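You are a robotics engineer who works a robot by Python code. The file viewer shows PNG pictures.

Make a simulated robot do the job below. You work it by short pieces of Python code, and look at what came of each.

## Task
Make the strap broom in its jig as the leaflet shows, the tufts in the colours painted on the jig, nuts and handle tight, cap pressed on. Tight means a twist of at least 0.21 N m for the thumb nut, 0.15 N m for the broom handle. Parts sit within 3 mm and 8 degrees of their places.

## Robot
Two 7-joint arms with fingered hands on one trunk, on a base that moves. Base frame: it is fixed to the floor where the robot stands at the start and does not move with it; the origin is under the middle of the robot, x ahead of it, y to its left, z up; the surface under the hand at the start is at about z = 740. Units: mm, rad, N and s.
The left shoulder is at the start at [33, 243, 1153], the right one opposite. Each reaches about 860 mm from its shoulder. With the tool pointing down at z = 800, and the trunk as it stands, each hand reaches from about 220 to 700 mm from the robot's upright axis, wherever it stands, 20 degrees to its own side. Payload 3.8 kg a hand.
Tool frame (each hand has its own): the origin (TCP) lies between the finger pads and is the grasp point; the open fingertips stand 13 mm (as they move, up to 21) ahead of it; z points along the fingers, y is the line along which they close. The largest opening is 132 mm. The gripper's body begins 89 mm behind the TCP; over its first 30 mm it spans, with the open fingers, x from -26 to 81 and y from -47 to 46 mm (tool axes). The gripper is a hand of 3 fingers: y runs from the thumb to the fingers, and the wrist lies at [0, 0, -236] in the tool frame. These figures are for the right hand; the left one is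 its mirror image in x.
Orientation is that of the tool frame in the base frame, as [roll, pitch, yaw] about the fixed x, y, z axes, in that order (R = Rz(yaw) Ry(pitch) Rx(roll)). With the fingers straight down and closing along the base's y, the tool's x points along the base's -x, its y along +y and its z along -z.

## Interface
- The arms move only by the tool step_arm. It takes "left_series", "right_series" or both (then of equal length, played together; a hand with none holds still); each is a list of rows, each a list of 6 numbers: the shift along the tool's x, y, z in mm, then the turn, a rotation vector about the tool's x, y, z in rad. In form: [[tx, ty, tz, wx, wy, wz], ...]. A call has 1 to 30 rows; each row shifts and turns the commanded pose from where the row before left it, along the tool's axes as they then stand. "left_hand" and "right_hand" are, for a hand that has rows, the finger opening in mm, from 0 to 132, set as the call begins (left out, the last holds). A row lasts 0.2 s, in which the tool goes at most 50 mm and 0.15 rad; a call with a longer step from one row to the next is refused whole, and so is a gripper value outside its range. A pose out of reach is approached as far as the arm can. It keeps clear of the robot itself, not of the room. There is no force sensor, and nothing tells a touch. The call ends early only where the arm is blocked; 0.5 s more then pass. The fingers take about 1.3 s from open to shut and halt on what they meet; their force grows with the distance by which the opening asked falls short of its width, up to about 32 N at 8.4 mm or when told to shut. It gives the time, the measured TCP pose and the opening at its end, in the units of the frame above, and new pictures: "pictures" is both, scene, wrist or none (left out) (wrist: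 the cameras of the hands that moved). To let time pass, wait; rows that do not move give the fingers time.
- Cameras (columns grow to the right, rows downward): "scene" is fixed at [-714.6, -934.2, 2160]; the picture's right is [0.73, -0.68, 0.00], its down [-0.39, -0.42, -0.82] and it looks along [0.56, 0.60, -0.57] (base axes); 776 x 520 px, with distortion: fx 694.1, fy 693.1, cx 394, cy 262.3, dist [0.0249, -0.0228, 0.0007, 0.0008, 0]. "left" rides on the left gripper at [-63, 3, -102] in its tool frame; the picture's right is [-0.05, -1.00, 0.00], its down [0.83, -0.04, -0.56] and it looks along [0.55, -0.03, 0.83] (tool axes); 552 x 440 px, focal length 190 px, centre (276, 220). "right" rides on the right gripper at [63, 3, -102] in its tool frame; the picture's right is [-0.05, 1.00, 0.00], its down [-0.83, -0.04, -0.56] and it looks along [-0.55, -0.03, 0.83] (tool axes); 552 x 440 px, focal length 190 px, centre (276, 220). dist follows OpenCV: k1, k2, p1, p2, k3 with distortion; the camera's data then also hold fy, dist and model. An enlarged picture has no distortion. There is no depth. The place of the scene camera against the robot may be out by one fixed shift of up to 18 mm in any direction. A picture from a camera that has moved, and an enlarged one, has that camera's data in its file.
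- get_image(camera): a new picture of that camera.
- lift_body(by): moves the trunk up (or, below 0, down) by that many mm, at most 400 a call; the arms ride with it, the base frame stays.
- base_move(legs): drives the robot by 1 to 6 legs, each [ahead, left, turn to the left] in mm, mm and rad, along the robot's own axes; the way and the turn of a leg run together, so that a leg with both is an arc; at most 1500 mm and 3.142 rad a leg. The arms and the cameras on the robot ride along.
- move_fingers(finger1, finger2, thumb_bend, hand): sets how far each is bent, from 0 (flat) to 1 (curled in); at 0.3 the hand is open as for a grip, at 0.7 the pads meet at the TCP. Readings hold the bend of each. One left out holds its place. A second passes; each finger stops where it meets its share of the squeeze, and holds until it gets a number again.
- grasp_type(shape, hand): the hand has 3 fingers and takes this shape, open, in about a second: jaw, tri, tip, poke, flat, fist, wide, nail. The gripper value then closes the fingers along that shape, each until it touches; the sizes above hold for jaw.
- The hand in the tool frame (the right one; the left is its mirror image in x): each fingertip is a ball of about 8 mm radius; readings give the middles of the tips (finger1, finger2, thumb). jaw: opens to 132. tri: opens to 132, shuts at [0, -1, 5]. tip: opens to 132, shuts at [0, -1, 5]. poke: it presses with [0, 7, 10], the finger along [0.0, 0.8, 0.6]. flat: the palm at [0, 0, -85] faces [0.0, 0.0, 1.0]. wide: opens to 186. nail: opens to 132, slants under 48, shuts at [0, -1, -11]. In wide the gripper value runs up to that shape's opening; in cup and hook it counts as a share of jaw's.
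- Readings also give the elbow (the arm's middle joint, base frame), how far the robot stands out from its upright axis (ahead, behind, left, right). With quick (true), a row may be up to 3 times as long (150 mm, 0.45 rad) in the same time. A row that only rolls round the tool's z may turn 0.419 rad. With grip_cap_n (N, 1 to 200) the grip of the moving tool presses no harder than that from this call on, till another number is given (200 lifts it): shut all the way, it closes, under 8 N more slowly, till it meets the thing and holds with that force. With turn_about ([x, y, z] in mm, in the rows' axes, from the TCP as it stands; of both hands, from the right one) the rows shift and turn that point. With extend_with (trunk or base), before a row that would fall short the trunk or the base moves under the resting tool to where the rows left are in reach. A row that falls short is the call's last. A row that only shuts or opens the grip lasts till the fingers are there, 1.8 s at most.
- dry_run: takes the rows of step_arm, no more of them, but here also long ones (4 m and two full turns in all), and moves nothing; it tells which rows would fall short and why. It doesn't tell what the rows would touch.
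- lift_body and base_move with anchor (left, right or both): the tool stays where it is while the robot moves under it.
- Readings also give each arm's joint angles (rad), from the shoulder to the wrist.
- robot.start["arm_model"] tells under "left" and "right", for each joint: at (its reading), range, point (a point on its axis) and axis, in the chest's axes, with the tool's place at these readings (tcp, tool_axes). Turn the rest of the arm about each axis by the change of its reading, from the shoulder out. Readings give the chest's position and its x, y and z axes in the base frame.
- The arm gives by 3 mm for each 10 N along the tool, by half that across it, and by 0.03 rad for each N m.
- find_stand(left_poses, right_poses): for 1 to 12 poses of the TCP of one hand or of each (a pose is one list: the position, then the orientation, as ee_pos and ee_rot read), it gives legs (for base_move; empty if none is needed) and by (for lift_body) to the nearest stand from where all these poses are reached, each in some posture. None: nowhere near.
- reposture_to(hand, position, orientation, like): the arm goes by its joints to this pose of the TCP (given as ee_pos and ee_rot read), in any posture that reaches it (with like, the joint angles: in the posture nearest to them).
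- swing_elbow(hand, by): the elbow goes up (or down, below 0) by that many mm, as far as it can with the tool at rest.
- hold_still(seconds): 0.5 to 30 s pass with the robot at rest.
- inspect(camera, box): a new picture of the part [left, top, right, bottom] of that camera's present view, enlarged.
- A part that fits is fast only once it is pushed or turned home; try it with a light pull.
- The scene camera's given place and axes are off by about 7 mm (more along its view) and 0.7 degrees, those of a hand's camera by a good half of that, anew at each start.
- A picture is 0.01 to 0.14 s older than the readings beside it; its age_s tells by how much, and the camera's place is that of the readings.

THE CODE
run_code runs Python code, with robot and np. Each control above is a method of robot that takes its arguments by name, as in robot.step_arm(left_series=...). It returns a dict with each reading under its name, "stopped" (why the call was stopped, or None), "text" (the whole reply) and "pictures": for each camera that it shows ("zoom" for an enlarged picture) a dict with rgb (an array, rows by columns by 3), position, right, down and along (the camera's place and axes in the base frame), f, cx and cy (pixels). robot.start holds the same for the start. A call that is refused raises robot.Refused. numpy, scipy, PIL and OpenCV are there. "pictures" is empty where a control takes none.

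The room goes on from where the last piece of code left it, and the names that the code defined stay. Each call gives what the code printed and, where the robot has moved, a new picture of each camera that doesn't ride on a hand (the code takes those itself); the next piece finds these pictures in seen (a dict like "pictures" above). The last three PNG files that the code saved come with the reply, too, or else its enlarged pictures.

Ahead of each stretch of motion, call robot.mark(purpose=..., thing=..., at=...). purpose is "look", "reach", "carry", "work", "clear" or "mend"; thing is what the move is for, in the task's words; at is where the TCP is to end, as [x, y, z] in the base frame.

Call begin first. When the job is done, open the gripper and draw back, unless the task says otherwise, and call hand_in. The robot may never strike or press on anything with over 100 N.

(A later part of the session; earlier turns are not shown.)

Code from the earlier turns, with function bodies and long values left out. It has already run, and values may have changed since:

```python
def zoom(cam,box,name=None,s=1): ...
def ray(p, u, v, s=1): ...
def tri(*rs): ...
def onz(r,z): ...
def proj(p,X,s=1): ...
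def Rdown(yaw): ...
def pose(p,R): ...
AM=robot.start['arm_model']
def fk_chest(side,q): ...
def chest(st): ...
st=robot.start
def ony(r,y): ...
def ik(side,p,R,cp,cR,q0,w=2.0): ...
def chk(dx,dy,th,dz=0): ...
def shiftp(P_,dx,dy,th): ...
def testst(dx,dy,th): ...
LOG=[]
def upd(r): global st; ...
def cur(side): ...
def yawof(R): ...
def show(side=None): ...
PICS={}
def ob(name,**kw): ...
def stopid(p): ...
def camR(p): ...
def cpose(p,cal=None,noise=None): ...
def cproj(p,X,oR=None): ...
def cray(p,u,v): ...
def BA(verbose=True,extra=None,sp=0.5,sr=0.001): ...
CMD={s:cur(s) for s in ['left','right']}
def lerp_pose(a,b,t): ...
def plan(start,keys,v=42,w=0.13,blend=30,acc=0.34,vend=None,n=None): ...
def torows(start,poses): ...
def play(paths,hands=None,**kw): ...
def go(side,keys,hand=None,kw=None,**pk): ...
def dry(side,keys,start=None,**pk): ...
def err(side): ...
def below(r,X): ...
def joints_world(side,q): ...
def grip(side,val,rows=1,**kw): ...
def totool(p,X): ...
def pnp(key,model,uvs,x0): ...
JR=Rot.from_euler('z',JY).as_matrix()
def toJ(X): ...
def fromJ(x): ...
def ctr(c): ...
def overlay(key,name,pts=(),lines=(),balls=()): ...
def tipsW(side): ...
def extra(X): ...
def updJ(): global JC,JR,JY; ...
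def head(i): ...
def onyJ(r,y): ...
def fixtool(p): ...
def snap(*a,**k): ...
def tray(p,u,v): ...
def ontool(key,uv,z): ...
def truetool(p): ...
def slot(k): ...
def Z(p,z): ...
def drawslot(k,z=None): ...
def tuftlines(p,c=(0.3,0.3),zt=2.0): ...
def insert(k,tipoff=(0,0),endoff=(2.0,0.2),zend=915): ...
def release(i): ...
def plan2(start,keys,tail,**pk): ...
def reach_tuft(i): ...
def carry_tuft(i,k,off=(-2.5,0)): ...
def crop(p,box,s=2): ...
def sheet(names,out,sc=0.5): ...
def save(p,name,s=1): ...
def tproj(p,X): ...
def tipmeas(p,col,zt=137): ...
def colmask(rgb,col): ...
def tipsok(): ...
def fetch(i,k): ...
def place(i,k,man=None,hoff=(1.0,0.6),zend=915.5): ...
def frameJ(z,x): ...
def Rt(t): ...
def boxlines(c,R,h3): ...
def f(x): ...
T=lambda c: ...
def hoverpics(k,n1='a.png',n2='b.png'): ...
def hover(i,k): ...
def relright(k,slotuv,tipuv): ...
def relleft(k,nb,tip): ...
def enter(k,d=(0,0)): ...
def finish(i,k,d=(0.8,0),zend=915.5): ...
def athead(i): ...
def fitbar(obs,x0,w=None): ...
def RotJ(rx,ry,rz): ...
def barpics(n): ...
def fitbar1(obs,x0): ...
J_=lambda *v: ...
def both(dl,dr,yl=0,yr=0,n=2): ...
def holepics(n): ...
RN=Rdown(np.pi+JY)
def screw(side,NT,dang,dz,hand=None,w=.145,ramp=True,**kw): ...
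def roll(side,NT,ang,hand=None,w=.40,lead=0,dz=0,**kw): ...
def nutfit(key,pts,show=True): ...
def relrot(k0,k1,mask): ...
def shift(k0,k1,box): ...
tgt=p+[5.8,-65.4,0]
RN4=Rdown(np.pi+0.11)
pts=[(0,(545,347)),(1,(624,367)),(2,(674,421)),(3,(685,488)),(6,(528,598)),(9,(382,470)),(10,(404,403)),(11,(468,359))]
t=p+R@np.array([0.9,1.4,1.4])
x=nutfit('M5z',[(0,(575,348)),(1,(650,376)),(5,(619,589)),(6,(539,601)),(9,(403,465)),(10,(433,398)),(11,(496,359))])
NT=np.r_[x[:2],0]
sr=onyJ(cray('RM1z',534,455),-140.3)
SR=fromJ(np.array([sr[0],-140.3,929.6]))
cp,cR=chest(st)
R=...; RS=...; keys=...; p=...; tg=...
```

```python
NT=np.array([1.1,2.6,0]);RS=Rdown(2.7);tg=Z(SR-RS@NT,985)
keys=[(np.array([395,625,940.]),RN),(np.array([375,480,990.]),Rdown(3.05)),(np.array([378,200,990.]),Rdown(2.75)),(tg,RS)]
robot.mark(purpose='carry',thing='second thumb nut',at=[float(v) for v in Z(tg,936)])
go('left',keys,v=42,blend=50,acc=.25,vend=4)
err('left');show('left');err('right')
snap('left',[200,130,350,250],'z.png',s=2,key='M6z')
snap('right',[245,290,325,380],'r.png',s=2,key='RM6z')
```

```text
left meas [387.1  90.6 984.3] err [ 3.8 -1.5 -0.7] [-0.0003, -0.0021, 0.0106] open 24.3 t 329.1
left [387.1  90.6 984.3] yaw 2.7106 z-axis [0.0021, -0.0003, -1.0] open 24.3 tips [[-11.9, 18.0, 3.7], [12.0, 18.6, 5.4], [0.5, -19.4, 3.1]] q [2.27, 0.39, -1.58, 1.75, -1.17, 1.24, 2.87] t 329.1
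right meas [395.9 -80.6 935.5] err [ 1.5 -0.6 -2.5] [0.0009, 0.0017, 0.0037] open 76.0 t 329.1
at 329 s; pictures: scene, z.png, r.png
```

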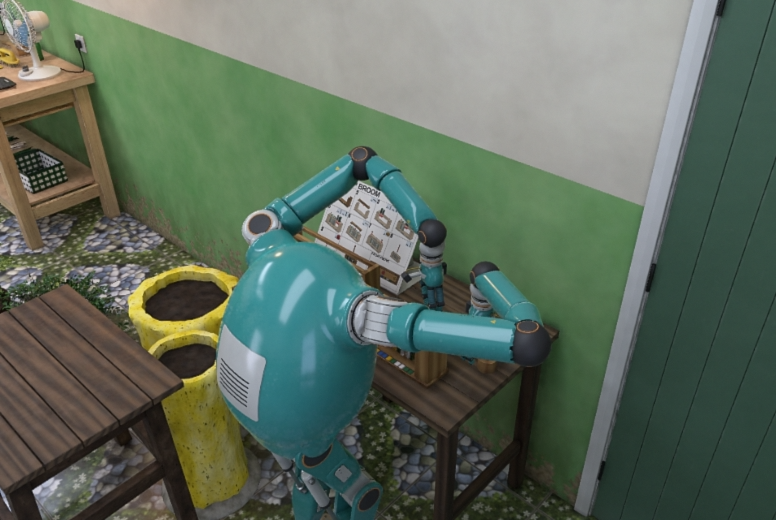

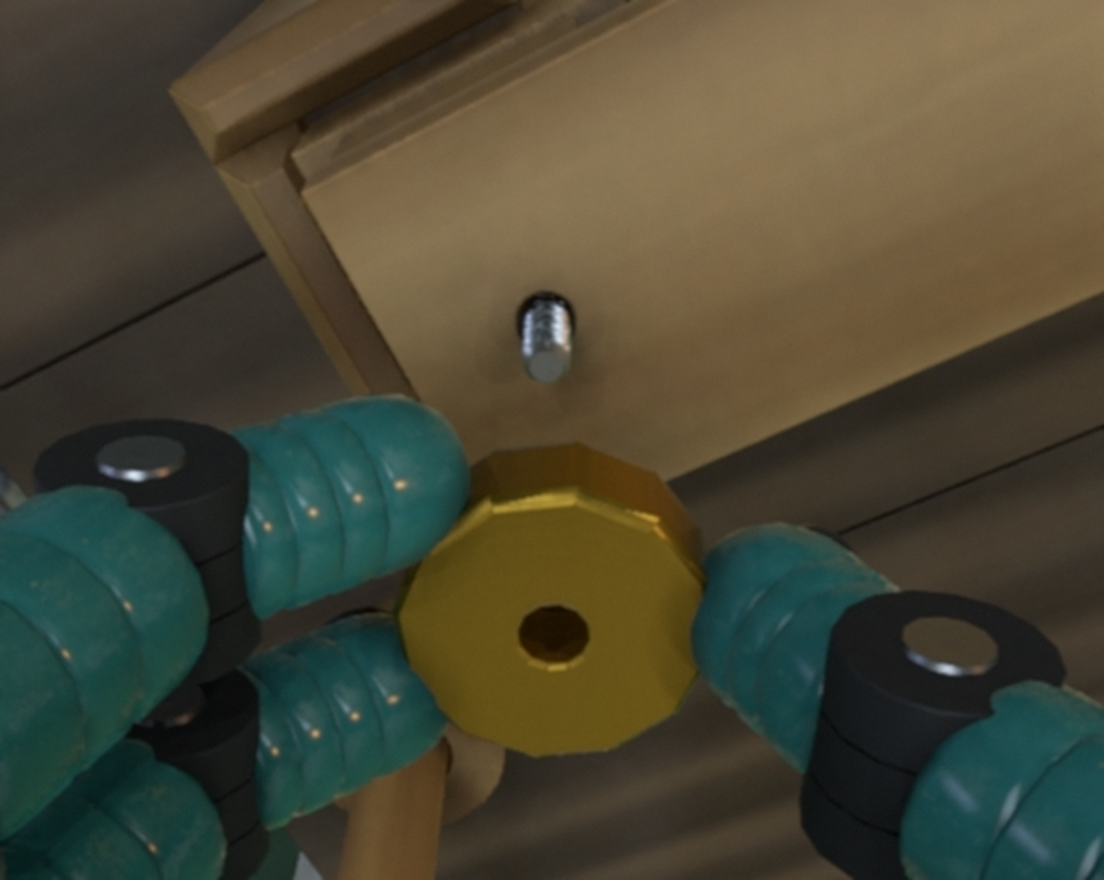

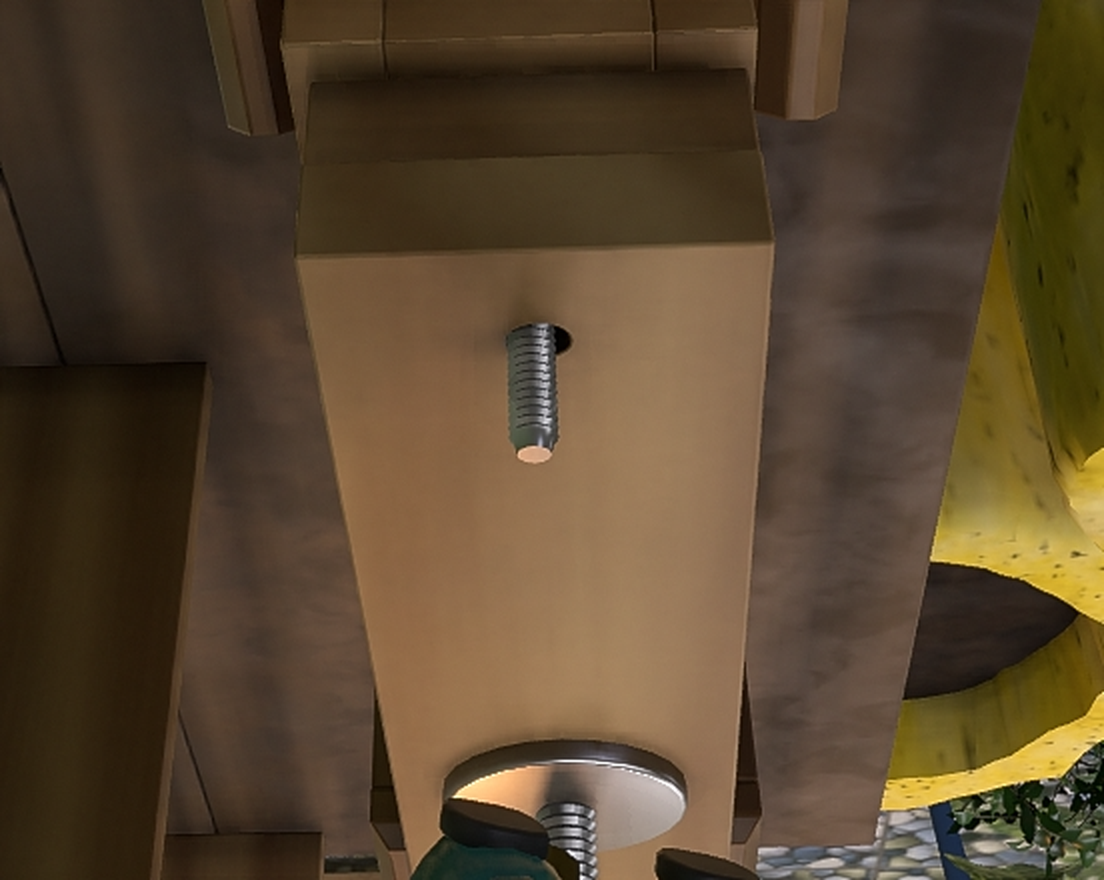

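```python
P=PICS['M6z'];print(P['tp'])
s_=onz(cray('M6z',546,365),929.6);c_=onz(cray('M6z',304,191),915.6);print('stud',s_,toJ(s_),'corner',c_,toJ(c_));DC=s_-c_
nt=ontool('M6z',(553,638),1.5);print(nt)
nw=P['tp']+P['tR']@(nt+[0,0,12]);print('nut bottom',nw,'diff',s_-nw)
p,R=CMD['left'];d=s_-nw
t=Z(p+d*0.8,950.5)
go('left',[(Z(t,965),R),(t,R)],v=14,acc=.5,vend=3,blend=10)
err('left');show('left')
snap('left',[200,130,350,250],'z.png',s=2,key='M7z')
snap('right',[245,290,325,380],'r.png',s=2,key='RM7z')
```

```text
[388.3  91.4 984.5]
stud [383.4  89.1 929.6] [   1.2 -140.5  929.6] corner [356.4  67.6 915.6] [ -27.3 -160.   915.6]
[1.8 2.8 1.5]
nut bottom [388.8  88.2 971. ] diff [ -5.4   1.  -41.4]
left meas [384.   91.1 950.1] err [ 5.  -1.8 -0.4] [0.0006, -0.0025, 0.0016] open 24.3 t 330.3
left [384.   91.1 950.1] yaw 2.7016 z-axis [0.0025, 0.0006, -1.0] open 24.3 tips [[-11.9, 18.0, 3.7], [12.0, 18.6, 5.4], [0.5, -19.4, 3.1]] q [2.23, 0.36, -1.63, 1.78, -1.23, 1.18, 2.9] t 330.3
at 330 s; pictures: scene, z.png, r.png
```

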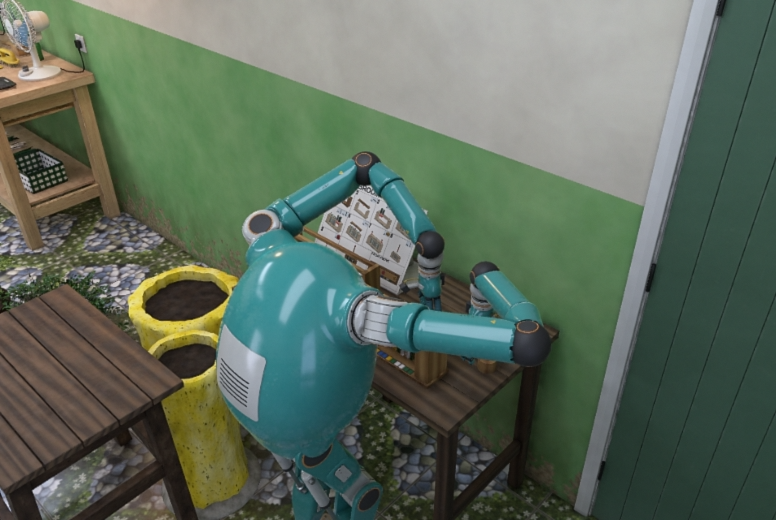

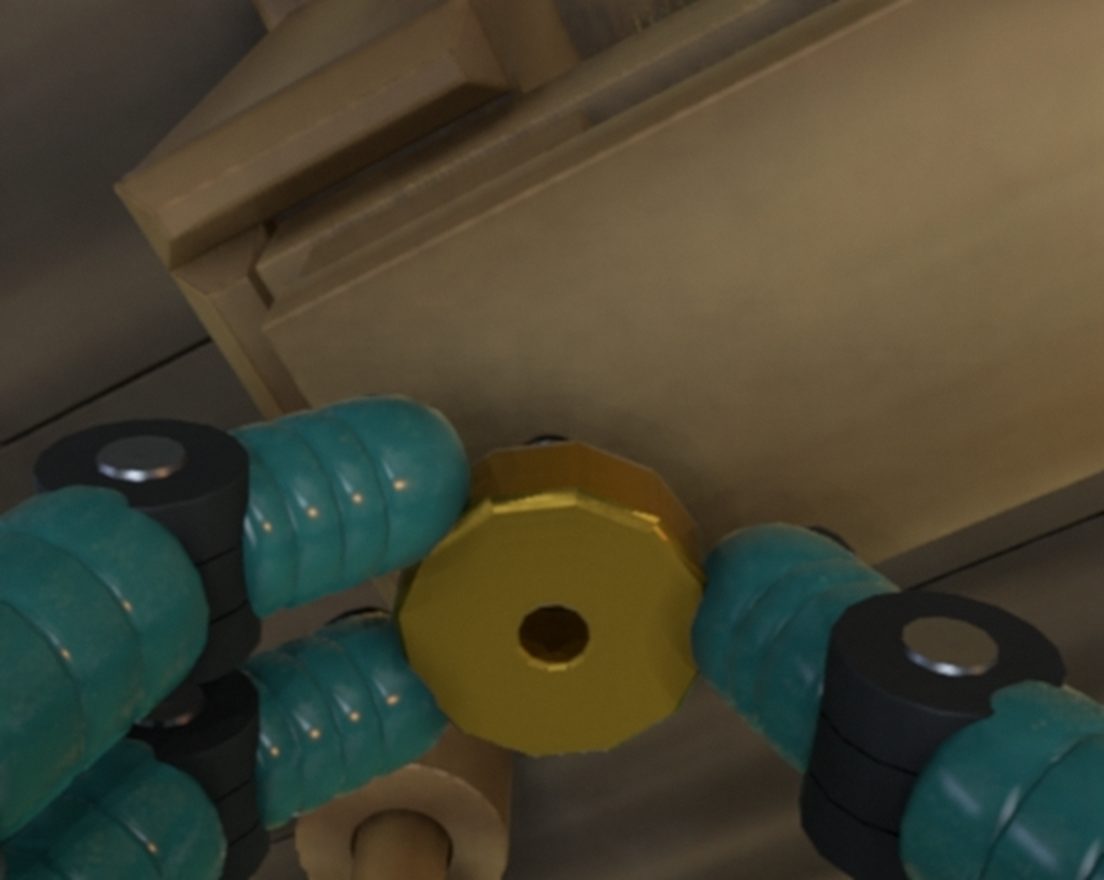

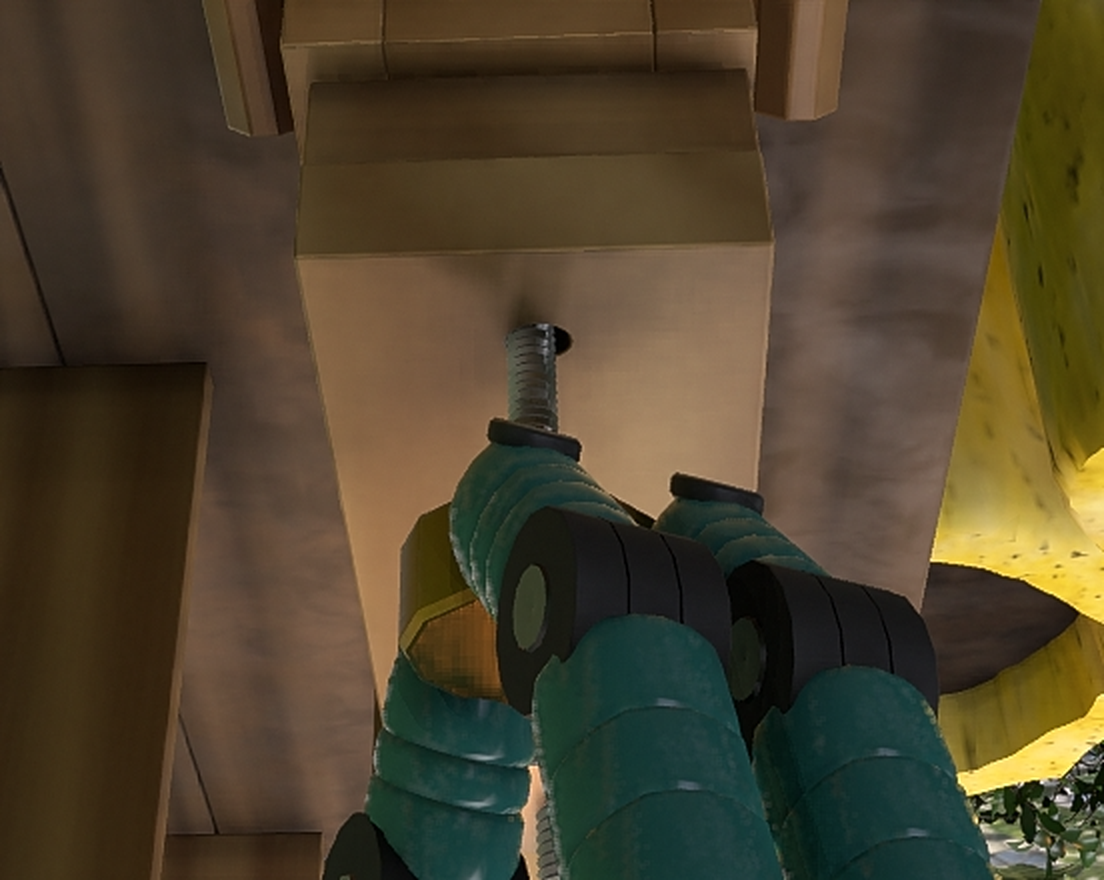

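```python
P=PICS['M7z'];print(P['tp'])
c_=onz(cray('M7z',265,328),915.6);s_=c_+DC
nw=P['tp']+P['tR']@(nt+[0,0,12]);print('stud',s_,'nut bottom',nw,'diff',s_-nw,'J',(s_-nw)@JR)
print('right cam: nut left edge',onyJ(cray('RM7z',400,600),-140.5),' stud',onyJ(cray('RM6z',534,454),-140.5))
print(st['text'][:1500])
r=robot.dry_run(left_series=[[0,0,5,0,0,0],[0,0,5,0,0,0],[0,0,5,0,0,0]]+[[0,0,0,0,0,.38]]*15);print(r['text'])
for L in LOG:
    if 'left_ee_pos' in L and L['left_ee_pos'][1]<150: print(L['t'],L['left_ee_pos'],L['left_joint angles'])
print(AM['left']['range'])
```

```text
[384.2  92.5 950.7]
stud [384.1  89.  929.6] nut bottom [384.7  89.2 937.2] diff [-0.6 -0.2 -7.6] J [-0.7 -0.2 -7.6]
right cam: nut left edge [  16.2 -140.5  944.6]  stud [   1.1 -140.5  930. ]
t: 330.3
left_ee_pos: [384.0, 91.1, 950.1]
left_ee_rot: [-3.14, -0.002, -0.44]
left_opening: 24.3
left_shape: jaw
left_bend: [0.64, 0.64, 0.63]
left_fingertips: [[-11.9, 18.0, 3.7], [12.0, 18.6, 5.4], [0.5, -19.4, 3.1]]
left_joint angles: [2.232, 0.365, -1.627, 1.778, -1.229, 1.178, 2.901]
left_elbow: [411.8, 369.9, 1292.0]
right_ee_pos: [395.8, -80.7, 935.5]
right_ee_rot: [3.14, 0.001, -1.495]
right_opening: 76.0
right_shape: jaw
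right_bend: [0.47, 0.47, 0.47]
right_fingertips: [[11.7, 46.3, 4.8], [-13.0, 46.0, 4.9], [0.3, -47.3, 3.3]]
right_joint angles: [1.306, 1.623, -1.016, 2.379, 1.66, -1.436, -2.122]
right_elbow: [236.6, -330.8, 1212.0]
left joints allow a turn about the tool's z of: [5.934, -1.047]
trunk travel left (down, up): [-454.0, 28.0]
robot x, y, heading: [61.6, 205.6, -0.002]
stands out: [415.0, 280.0, 305.0, 605.0]
chest position: [71.5, 204.6, 1156.2]
chest axes: [[0.9666, 0.0, -0.2564], [0.0, 1.0, 0.0], [0.2564, 0.0, 0.9666]]
every row is in reach
left fingertips at the last pose, as now bent (base frame): [[373.0, 73.0, 931.0], [397.0, 75.0, 930.0], [379.0, 111.0, 932.0]]
197.0 [380.8, 136.6, 1044.8] [2.253, 0.572, -1.433, 1.88, -1.136, 1.388, 1.815]
198.1 [375.6, 135.3, 1021.2] [2.227, 0.55, -1.461, 1.909, -1.182, 1.346, 1.852]
199.8 [379.3, 136.1, 911.0] [2.072, 0.454, -1.621, 1.93, -1.415, 1.194, 1.93]
201.0 [379.3, 136.1, 910.8] [2.072, 0.454, -1.621, 1.93, -1.415, 1.192, 1.93]
211.5 [378.1, 120.1, 1045.2] [2.314, 0.524, -1.491, 1.831, -1.091, 1.335, 1.796]
212.7 [379.1, 125.5, 1023.1] [2.283, 0.522, -1.52, 1.868, -1.134, 1.293, 1.815]
214.1 [380.3, 120.2, 914.7] [2.142, 0.401, -1.684, 1.873, -1.344, 1.119, 1.897]
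215.3 [380.1, 120.3, 914.6] [2.142, 0.401, -1.684, 1.873, -1.344, 1.119, 1.897]
219.9 [556.7, 92.9, 814.8] [1.936, 0.12, -1.89, 0.974, -1.138, 1.101, 2.819]
221.4 [556.6, 91.8, 761.8] [1.833, 0.037, -1.925, 0.841, -1.164, 1.063, 2.782]
222.9 [556.5, 91.8, 761.5] [1.833, 0.037, -1.925, 0.841, -1.166, 1.063, 2.782]
329.1 [387.1, 90.6, 984.3] [2.272, 0.394, -1.581, 1.752, -1.169, 1.236, 2.868]
330.3 [384.0, 91.1, 950.1] [2.232, 0.365, -1.627, 1.778, -1.229, 1.178, 2.901]
[[-1.15192, 2.96706], [-0.40143, 2.56563], [-2.56563, 2.56563], [0.03491, 2.51327], [-2.86234, 2.86234], [-2.00713, 2.00713], [-3.00197, 3.00197]]
at 330 s; pictures: scene
```

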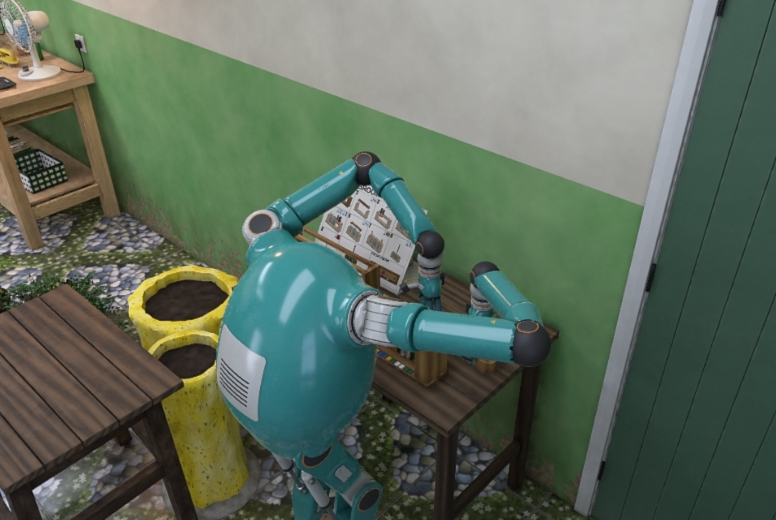

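```python
p,R=CMD['left'];t=p+J_(-0.5,-0.2,0)
play({'left':[(t+[0,0,-1.5],R),(t+[0,0,-4],R),(t+[0,0,-6.5],R),(t+[0,0,-9],R)]})
err('left');show('left')
snap('left',[200,130,350,250],'z.png',s=2,key='M8z')
snap('right',[245,290,325,380],'r.png',s=2,key='RM8z')
```

```text
left meas [382.4  92.6 941.5] err [ 3.9 -0.1  0. ] [-0.0005, -0.002, 0.0016] open 24.3 t 331.3
left [382.4  92.6 941.5] yaw 2.7016 z-axis [0.002, -0.0005, -1.0] open 24.3 tips [[-11.9, 18.0, 3.7], [12.0, 18.6, 5.4], [0.5, -19.4, 3.1]] q [2.22, 0.36, -1.64, 1.78, -1.24, 1.16, 2.91] t 331.3
at 331 s; pictures: scene, z.png, r.png
```

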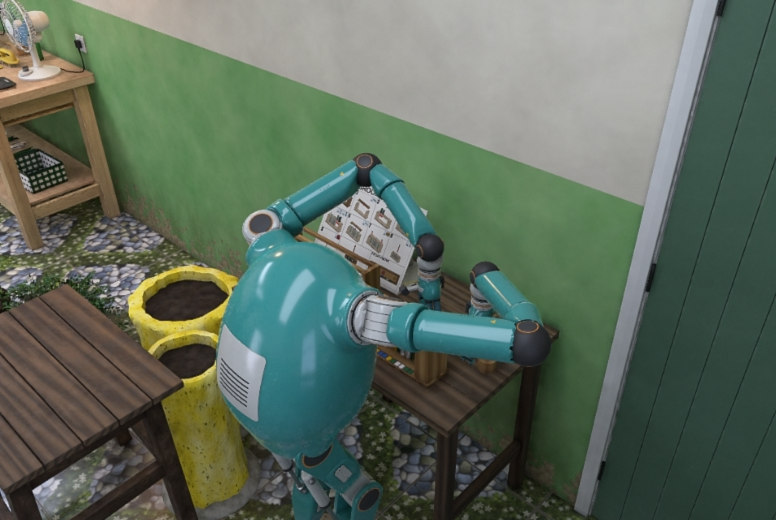

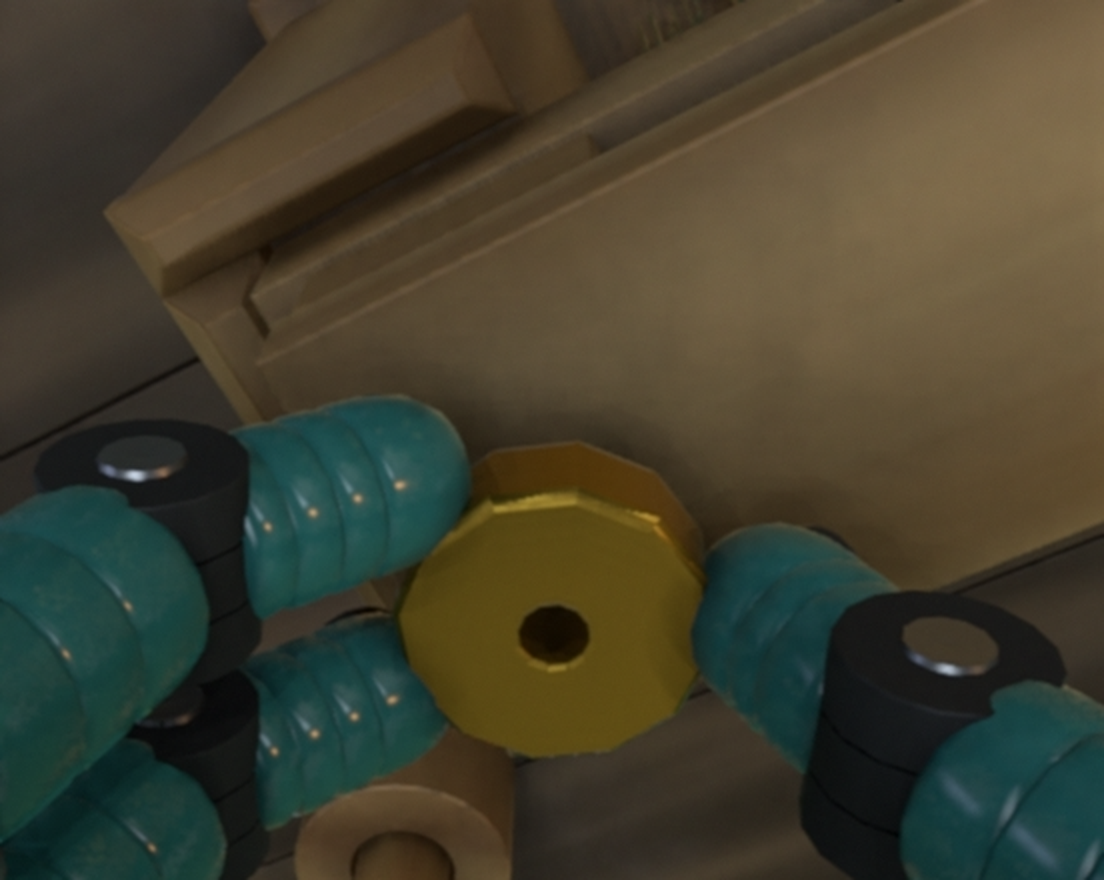

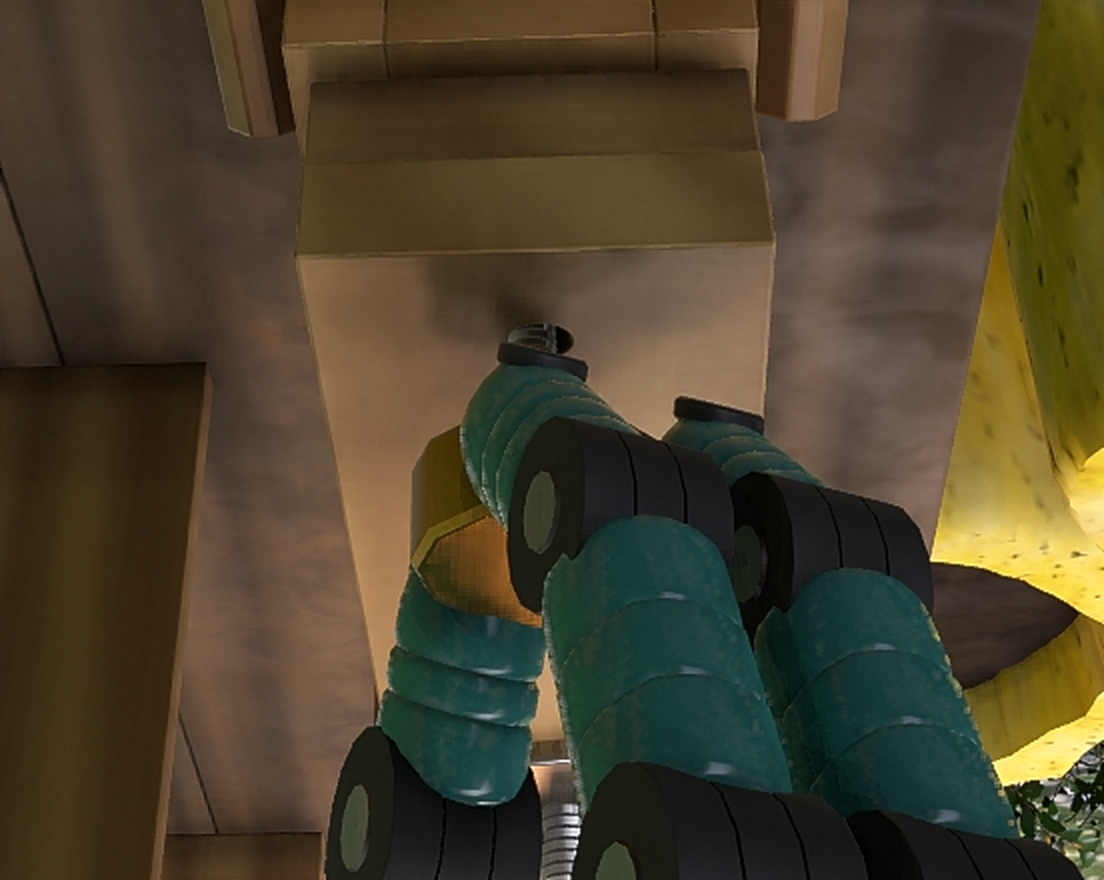

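```python
p,R=CMD['left'];t=p+J_(0.3,-0.4,0)
play({'left':[(t+[0,0,-2],R),(t+[0,0,-4],R),(t+[0,0,-5.7],R)]})
err('left');show('left')
snap('left',[236,180,312,240],'z.png',s=2,key='M9m')
snap('right',[245,290,325,380],'r.png',s=2,key='RM9z')
```

```text
left meas [382.7  91.6 936.5] err [ 3.8 -0.7  0.7] [-0.0013, -0.0038, 0.0016] open 23.9 t 332.1
left [382.7  91.6 936.5] yaw 2.7016 z-axis [0.0038, -0.0013, -1.0] open 23.9 tips [[-11.9, 18.0, 3.7], [12.0, 18.6, 5.4], [0.5, -19.4, 3.1]] q [2.22, 0.35, -1.65, 1.78, -1.26, 1.15, 2.92] t 332.1
at 332 s; pictures: scene, z.png, r.png
```

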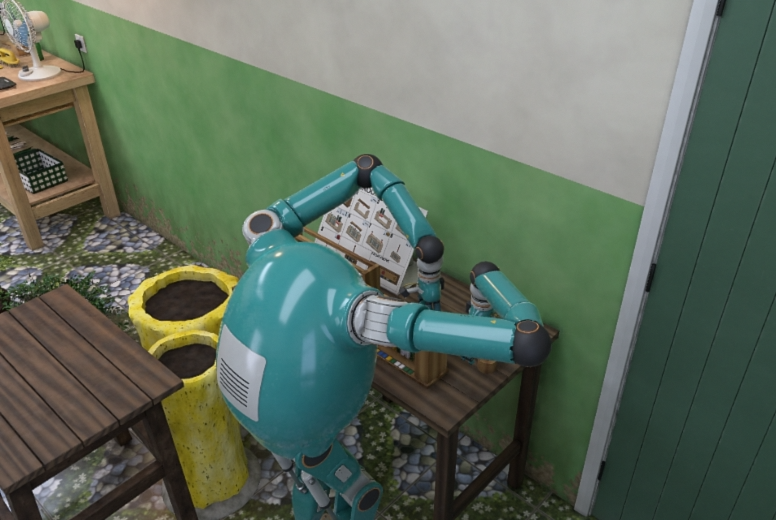

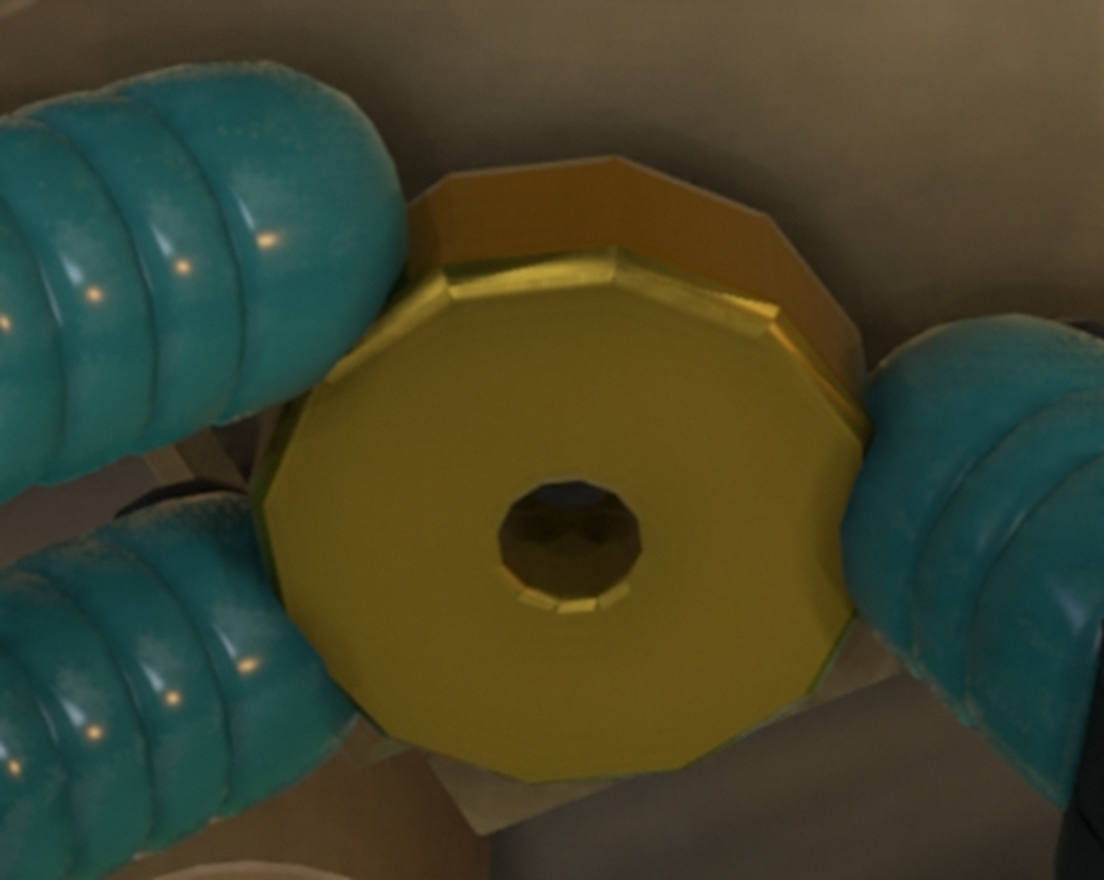

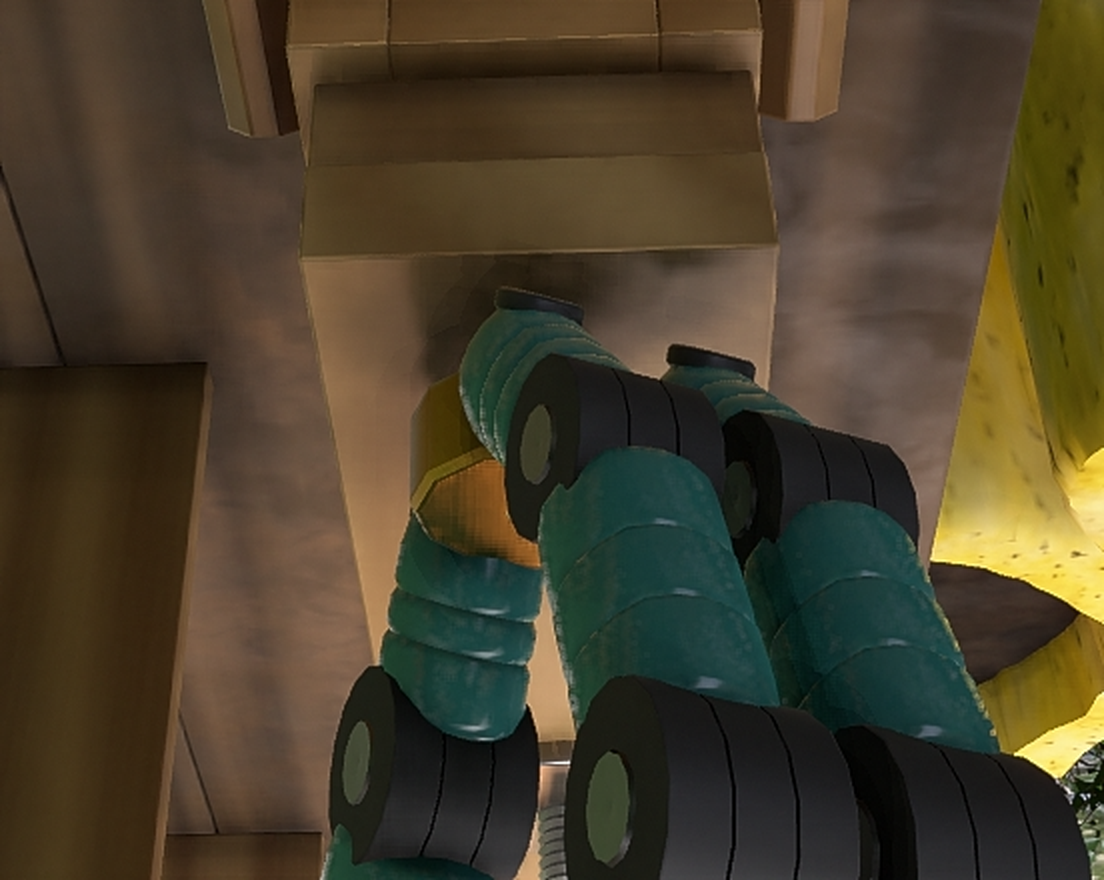

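```python
NT=ontool('M9m',(570,539),1.3);print(NT)
robot.mark(purpose='work',thing='second thumb nut',at=[383,92,933])
roll('left',NT,np.radians(333),w=.3,lead=1,dz=1.5)
err('left');show('left')
snap('left',[236,180,312,240],'z.png',s=2,key='M10m')
snap('right',[245,290,325,380],'r.png',s=2,key='RM10z')
```

```text
[1.6 2.7 1.3]
left meas [381.1  91.6 934.9] err [ 3.6 -0.2  0.6] [-0.0004, -0.005, 0.0004] open 24.6 t 337.0
left [381.1  91.6 934.9] yaw -3.1116 z-axis [0.005, -0.0004, -1.0] open 24.6 tips [[-11.9, 18.0, 3.7], [12.0, 18.6, 5.4], [0.5, -19.4, 3.1]] q [1.92, 0.32, -1.38, 1.78, -1.5, 1.46, -2.83] t 337.0
at 337 s; pictures: scene, z.png, r.png
```

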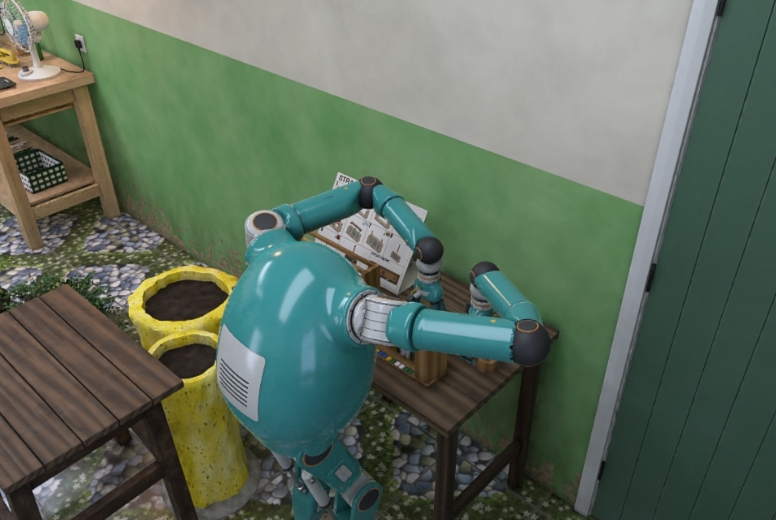

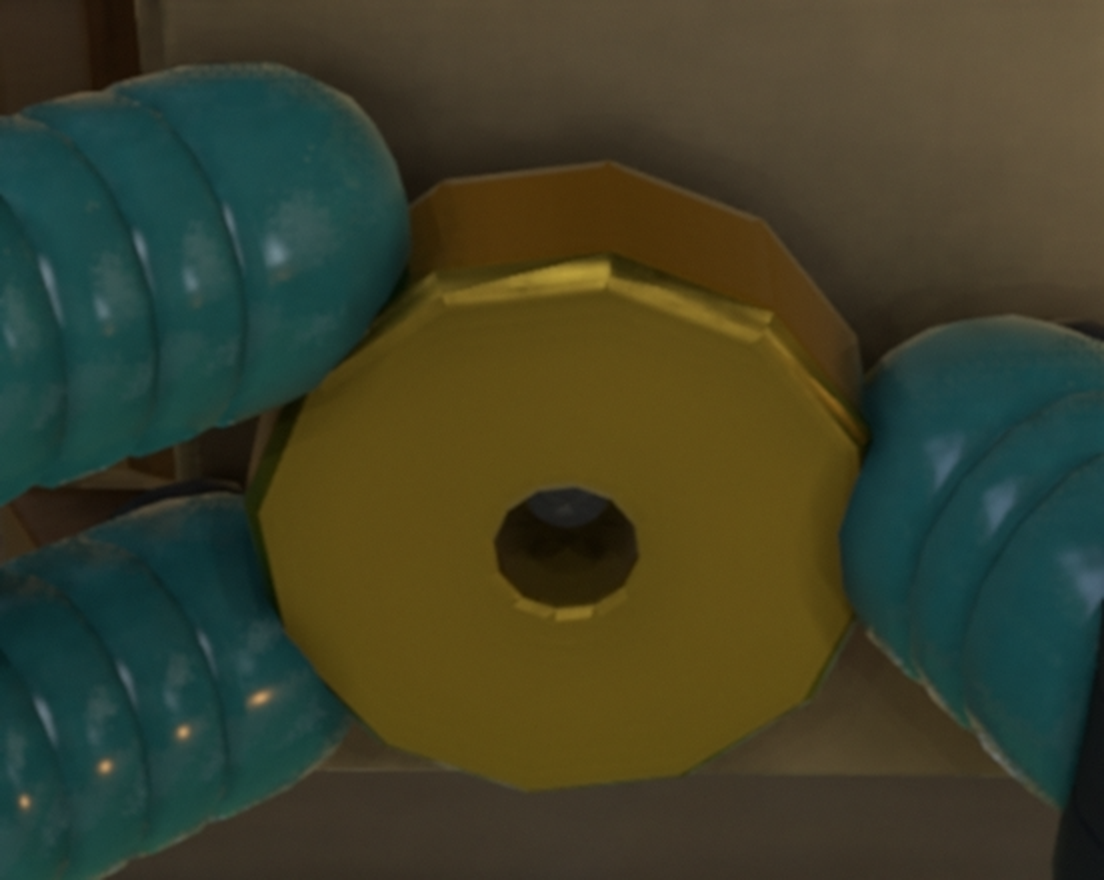

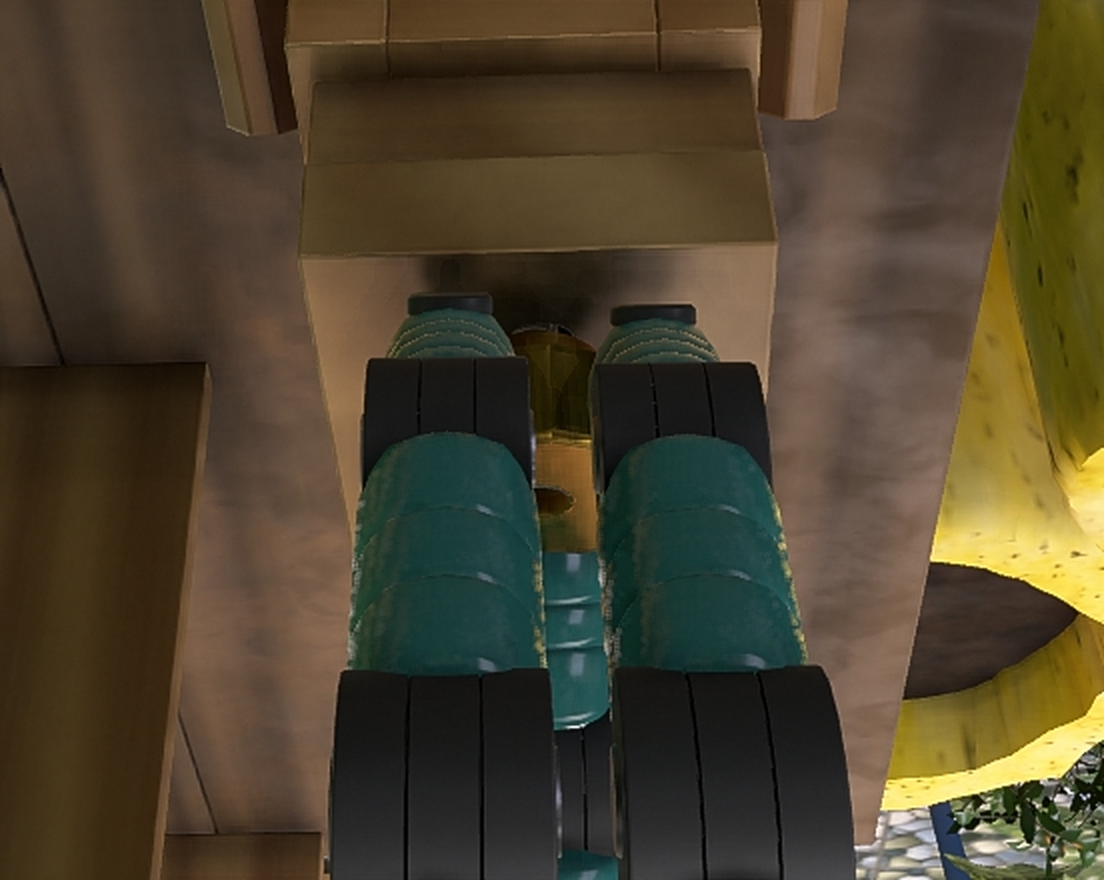

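```python
TOT=333
roll('left',NT,-np.radians(312),hand=42,lead=1,dz=0.3)
err('left');show('left')
snap('left',[226,170,322,250],'z.png',s=2,key='M11m')
```

```text
left meas [383.3  92.2 934.5] err [3.3 0.  0.5] [0.0004, -0.0033, 0.0071] open 41.6 t 341.5
left [383.3  92.2 934.5] yaw 2.3406 z-axis [0.0033, 0.0004, -1.0] open 41.6 tips [[-11.8, 29.4, 5.4], [11.9, 29.0, 4.7], [-0.1, -29.9, 4.4]] q [2.15, 0.34, -1.61, 1.77, -1.3, 1.2, 2.57] t 341.5
at 341 s; pictures: scene, z.png
```

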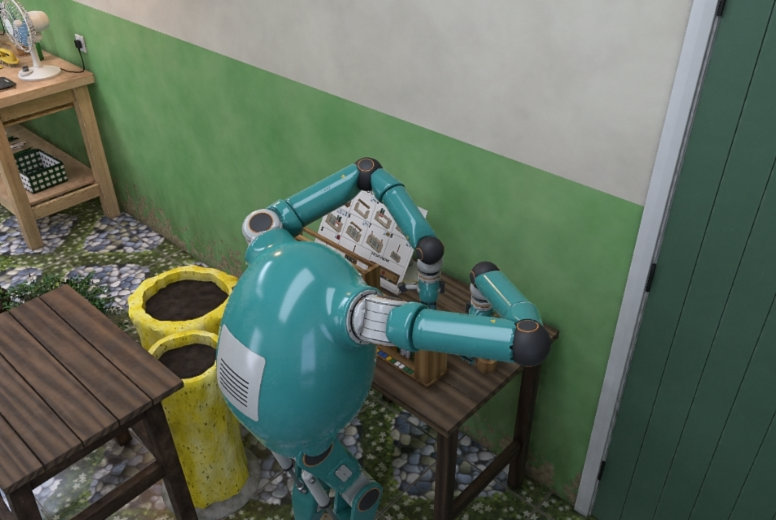

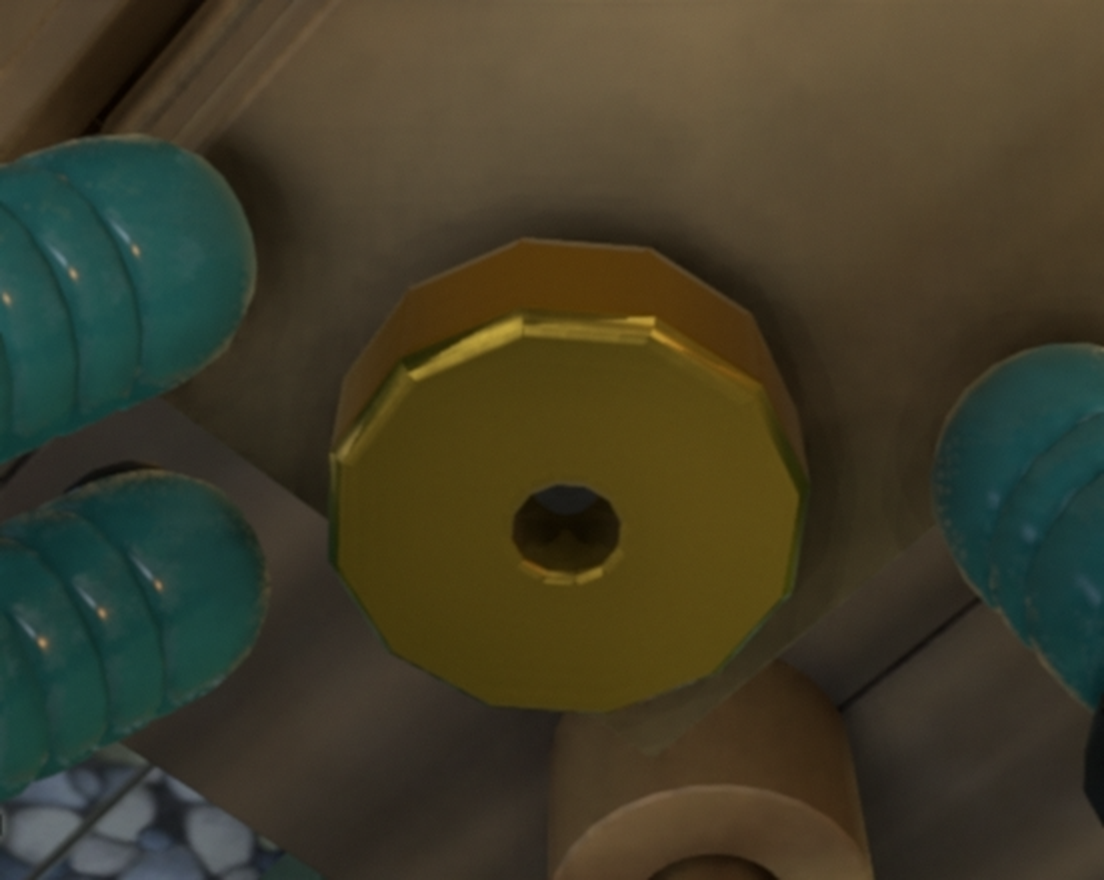

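```python
x=nutfit('M11m',[(0,(523,337)),(1,(645,346)),(2,(746,399)),(3,(798,490)),(4,(784,592)),(10,(344,462)),(11,(412,380))])
n=ontool('M11m',(566,528),1.5);print(n)
NT=np.array([0.6,3.1,0])
def regrip(n,dz=0,op=13,cap=22):
    p,R=CMD['left'];t=p+R@np.r_[(n-NT)[:2],dz]
    play({'left':[(p+(t-p)*.6,R),(t,R),(t,R)]},{'left':op},grip_cap_n=cap)
regrip(n)
err('left');show('left')
roll('left',NT,np.radians(318),w=.33,lead=1,dz=0.9);TOT+=318
err('left');show('left')
snap('left',[226,170,322,250],'z0.png',s=1,key='M12m')
roll('left',NT,-np.radians(330),hand=42,lead=1,dz=0)
err('left');show('left')
snap('left',[226,170,322,250],'z.png',s=2,key='M13m')
snap('right',[245,290,325,380],'r.png',s=2,key='RM13z')
```

```text
M11m centre [2.3 2.4 0.5] phase tool 15.7 world 28.4 rms 4.98
[2.7 2.6 1.5]
left meas [384.   90.6 933.9] err [ 2.2 -0.5 -0.1] [0.0046, -0.0033, 0.0041] open 22.1 t 342.6
left [384.   90.6 933.9] yaw 2.3376 z-axis [0.0033, 0.0046, -1.0] open 22.1 tips [[-12.5, 18.1, 4.7], [12.1, 19.4, 5.7], [-0.3, -19.1, 4.2]] q [2.15, 0.34, -1.61, 1.76, -1.3, 1.2, 2.56] t 342.6
left meas [382.3  91.9 933.2] err [2.7 0.3 0.1] [0.002, 0.0049, 0.0001] open 21.7 t 346.8
left [382.3  91.9 933.2] yaw 3.0666 z-axis [-0.0049, 0.002, -1.0] open 21.7 tips [[-12.5, 18.1, 4.7], [12.1, 19.4, 5.7], [-0.3, -19.1, 4.2]] q [1.9, 0.32, -1.37, 1.77, -1.51, 1.47, -2.95] t 346.8
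left meas [383.5  90.6 932. ] err [ 2.3 -0.8 -1.1] [0.0021, -0.0015, 0.0087] open 41.1 t 351.5
left [383.5  90.6 932. ] yaw 2.5516 z-axis [0.0014, 0.0022, -1.0] open 41.1 tips [[-11.3, 28.8, 5.4], [12.4, 29.2, 5.6], [-0.1, -30.4, 3.7]] q [2.16, 0.34, -1.63, 1.76, -1.29, 1.18, 2.76] t 351.5
at 351 s; pictures: scene, z0.png, z.png, r.png
```

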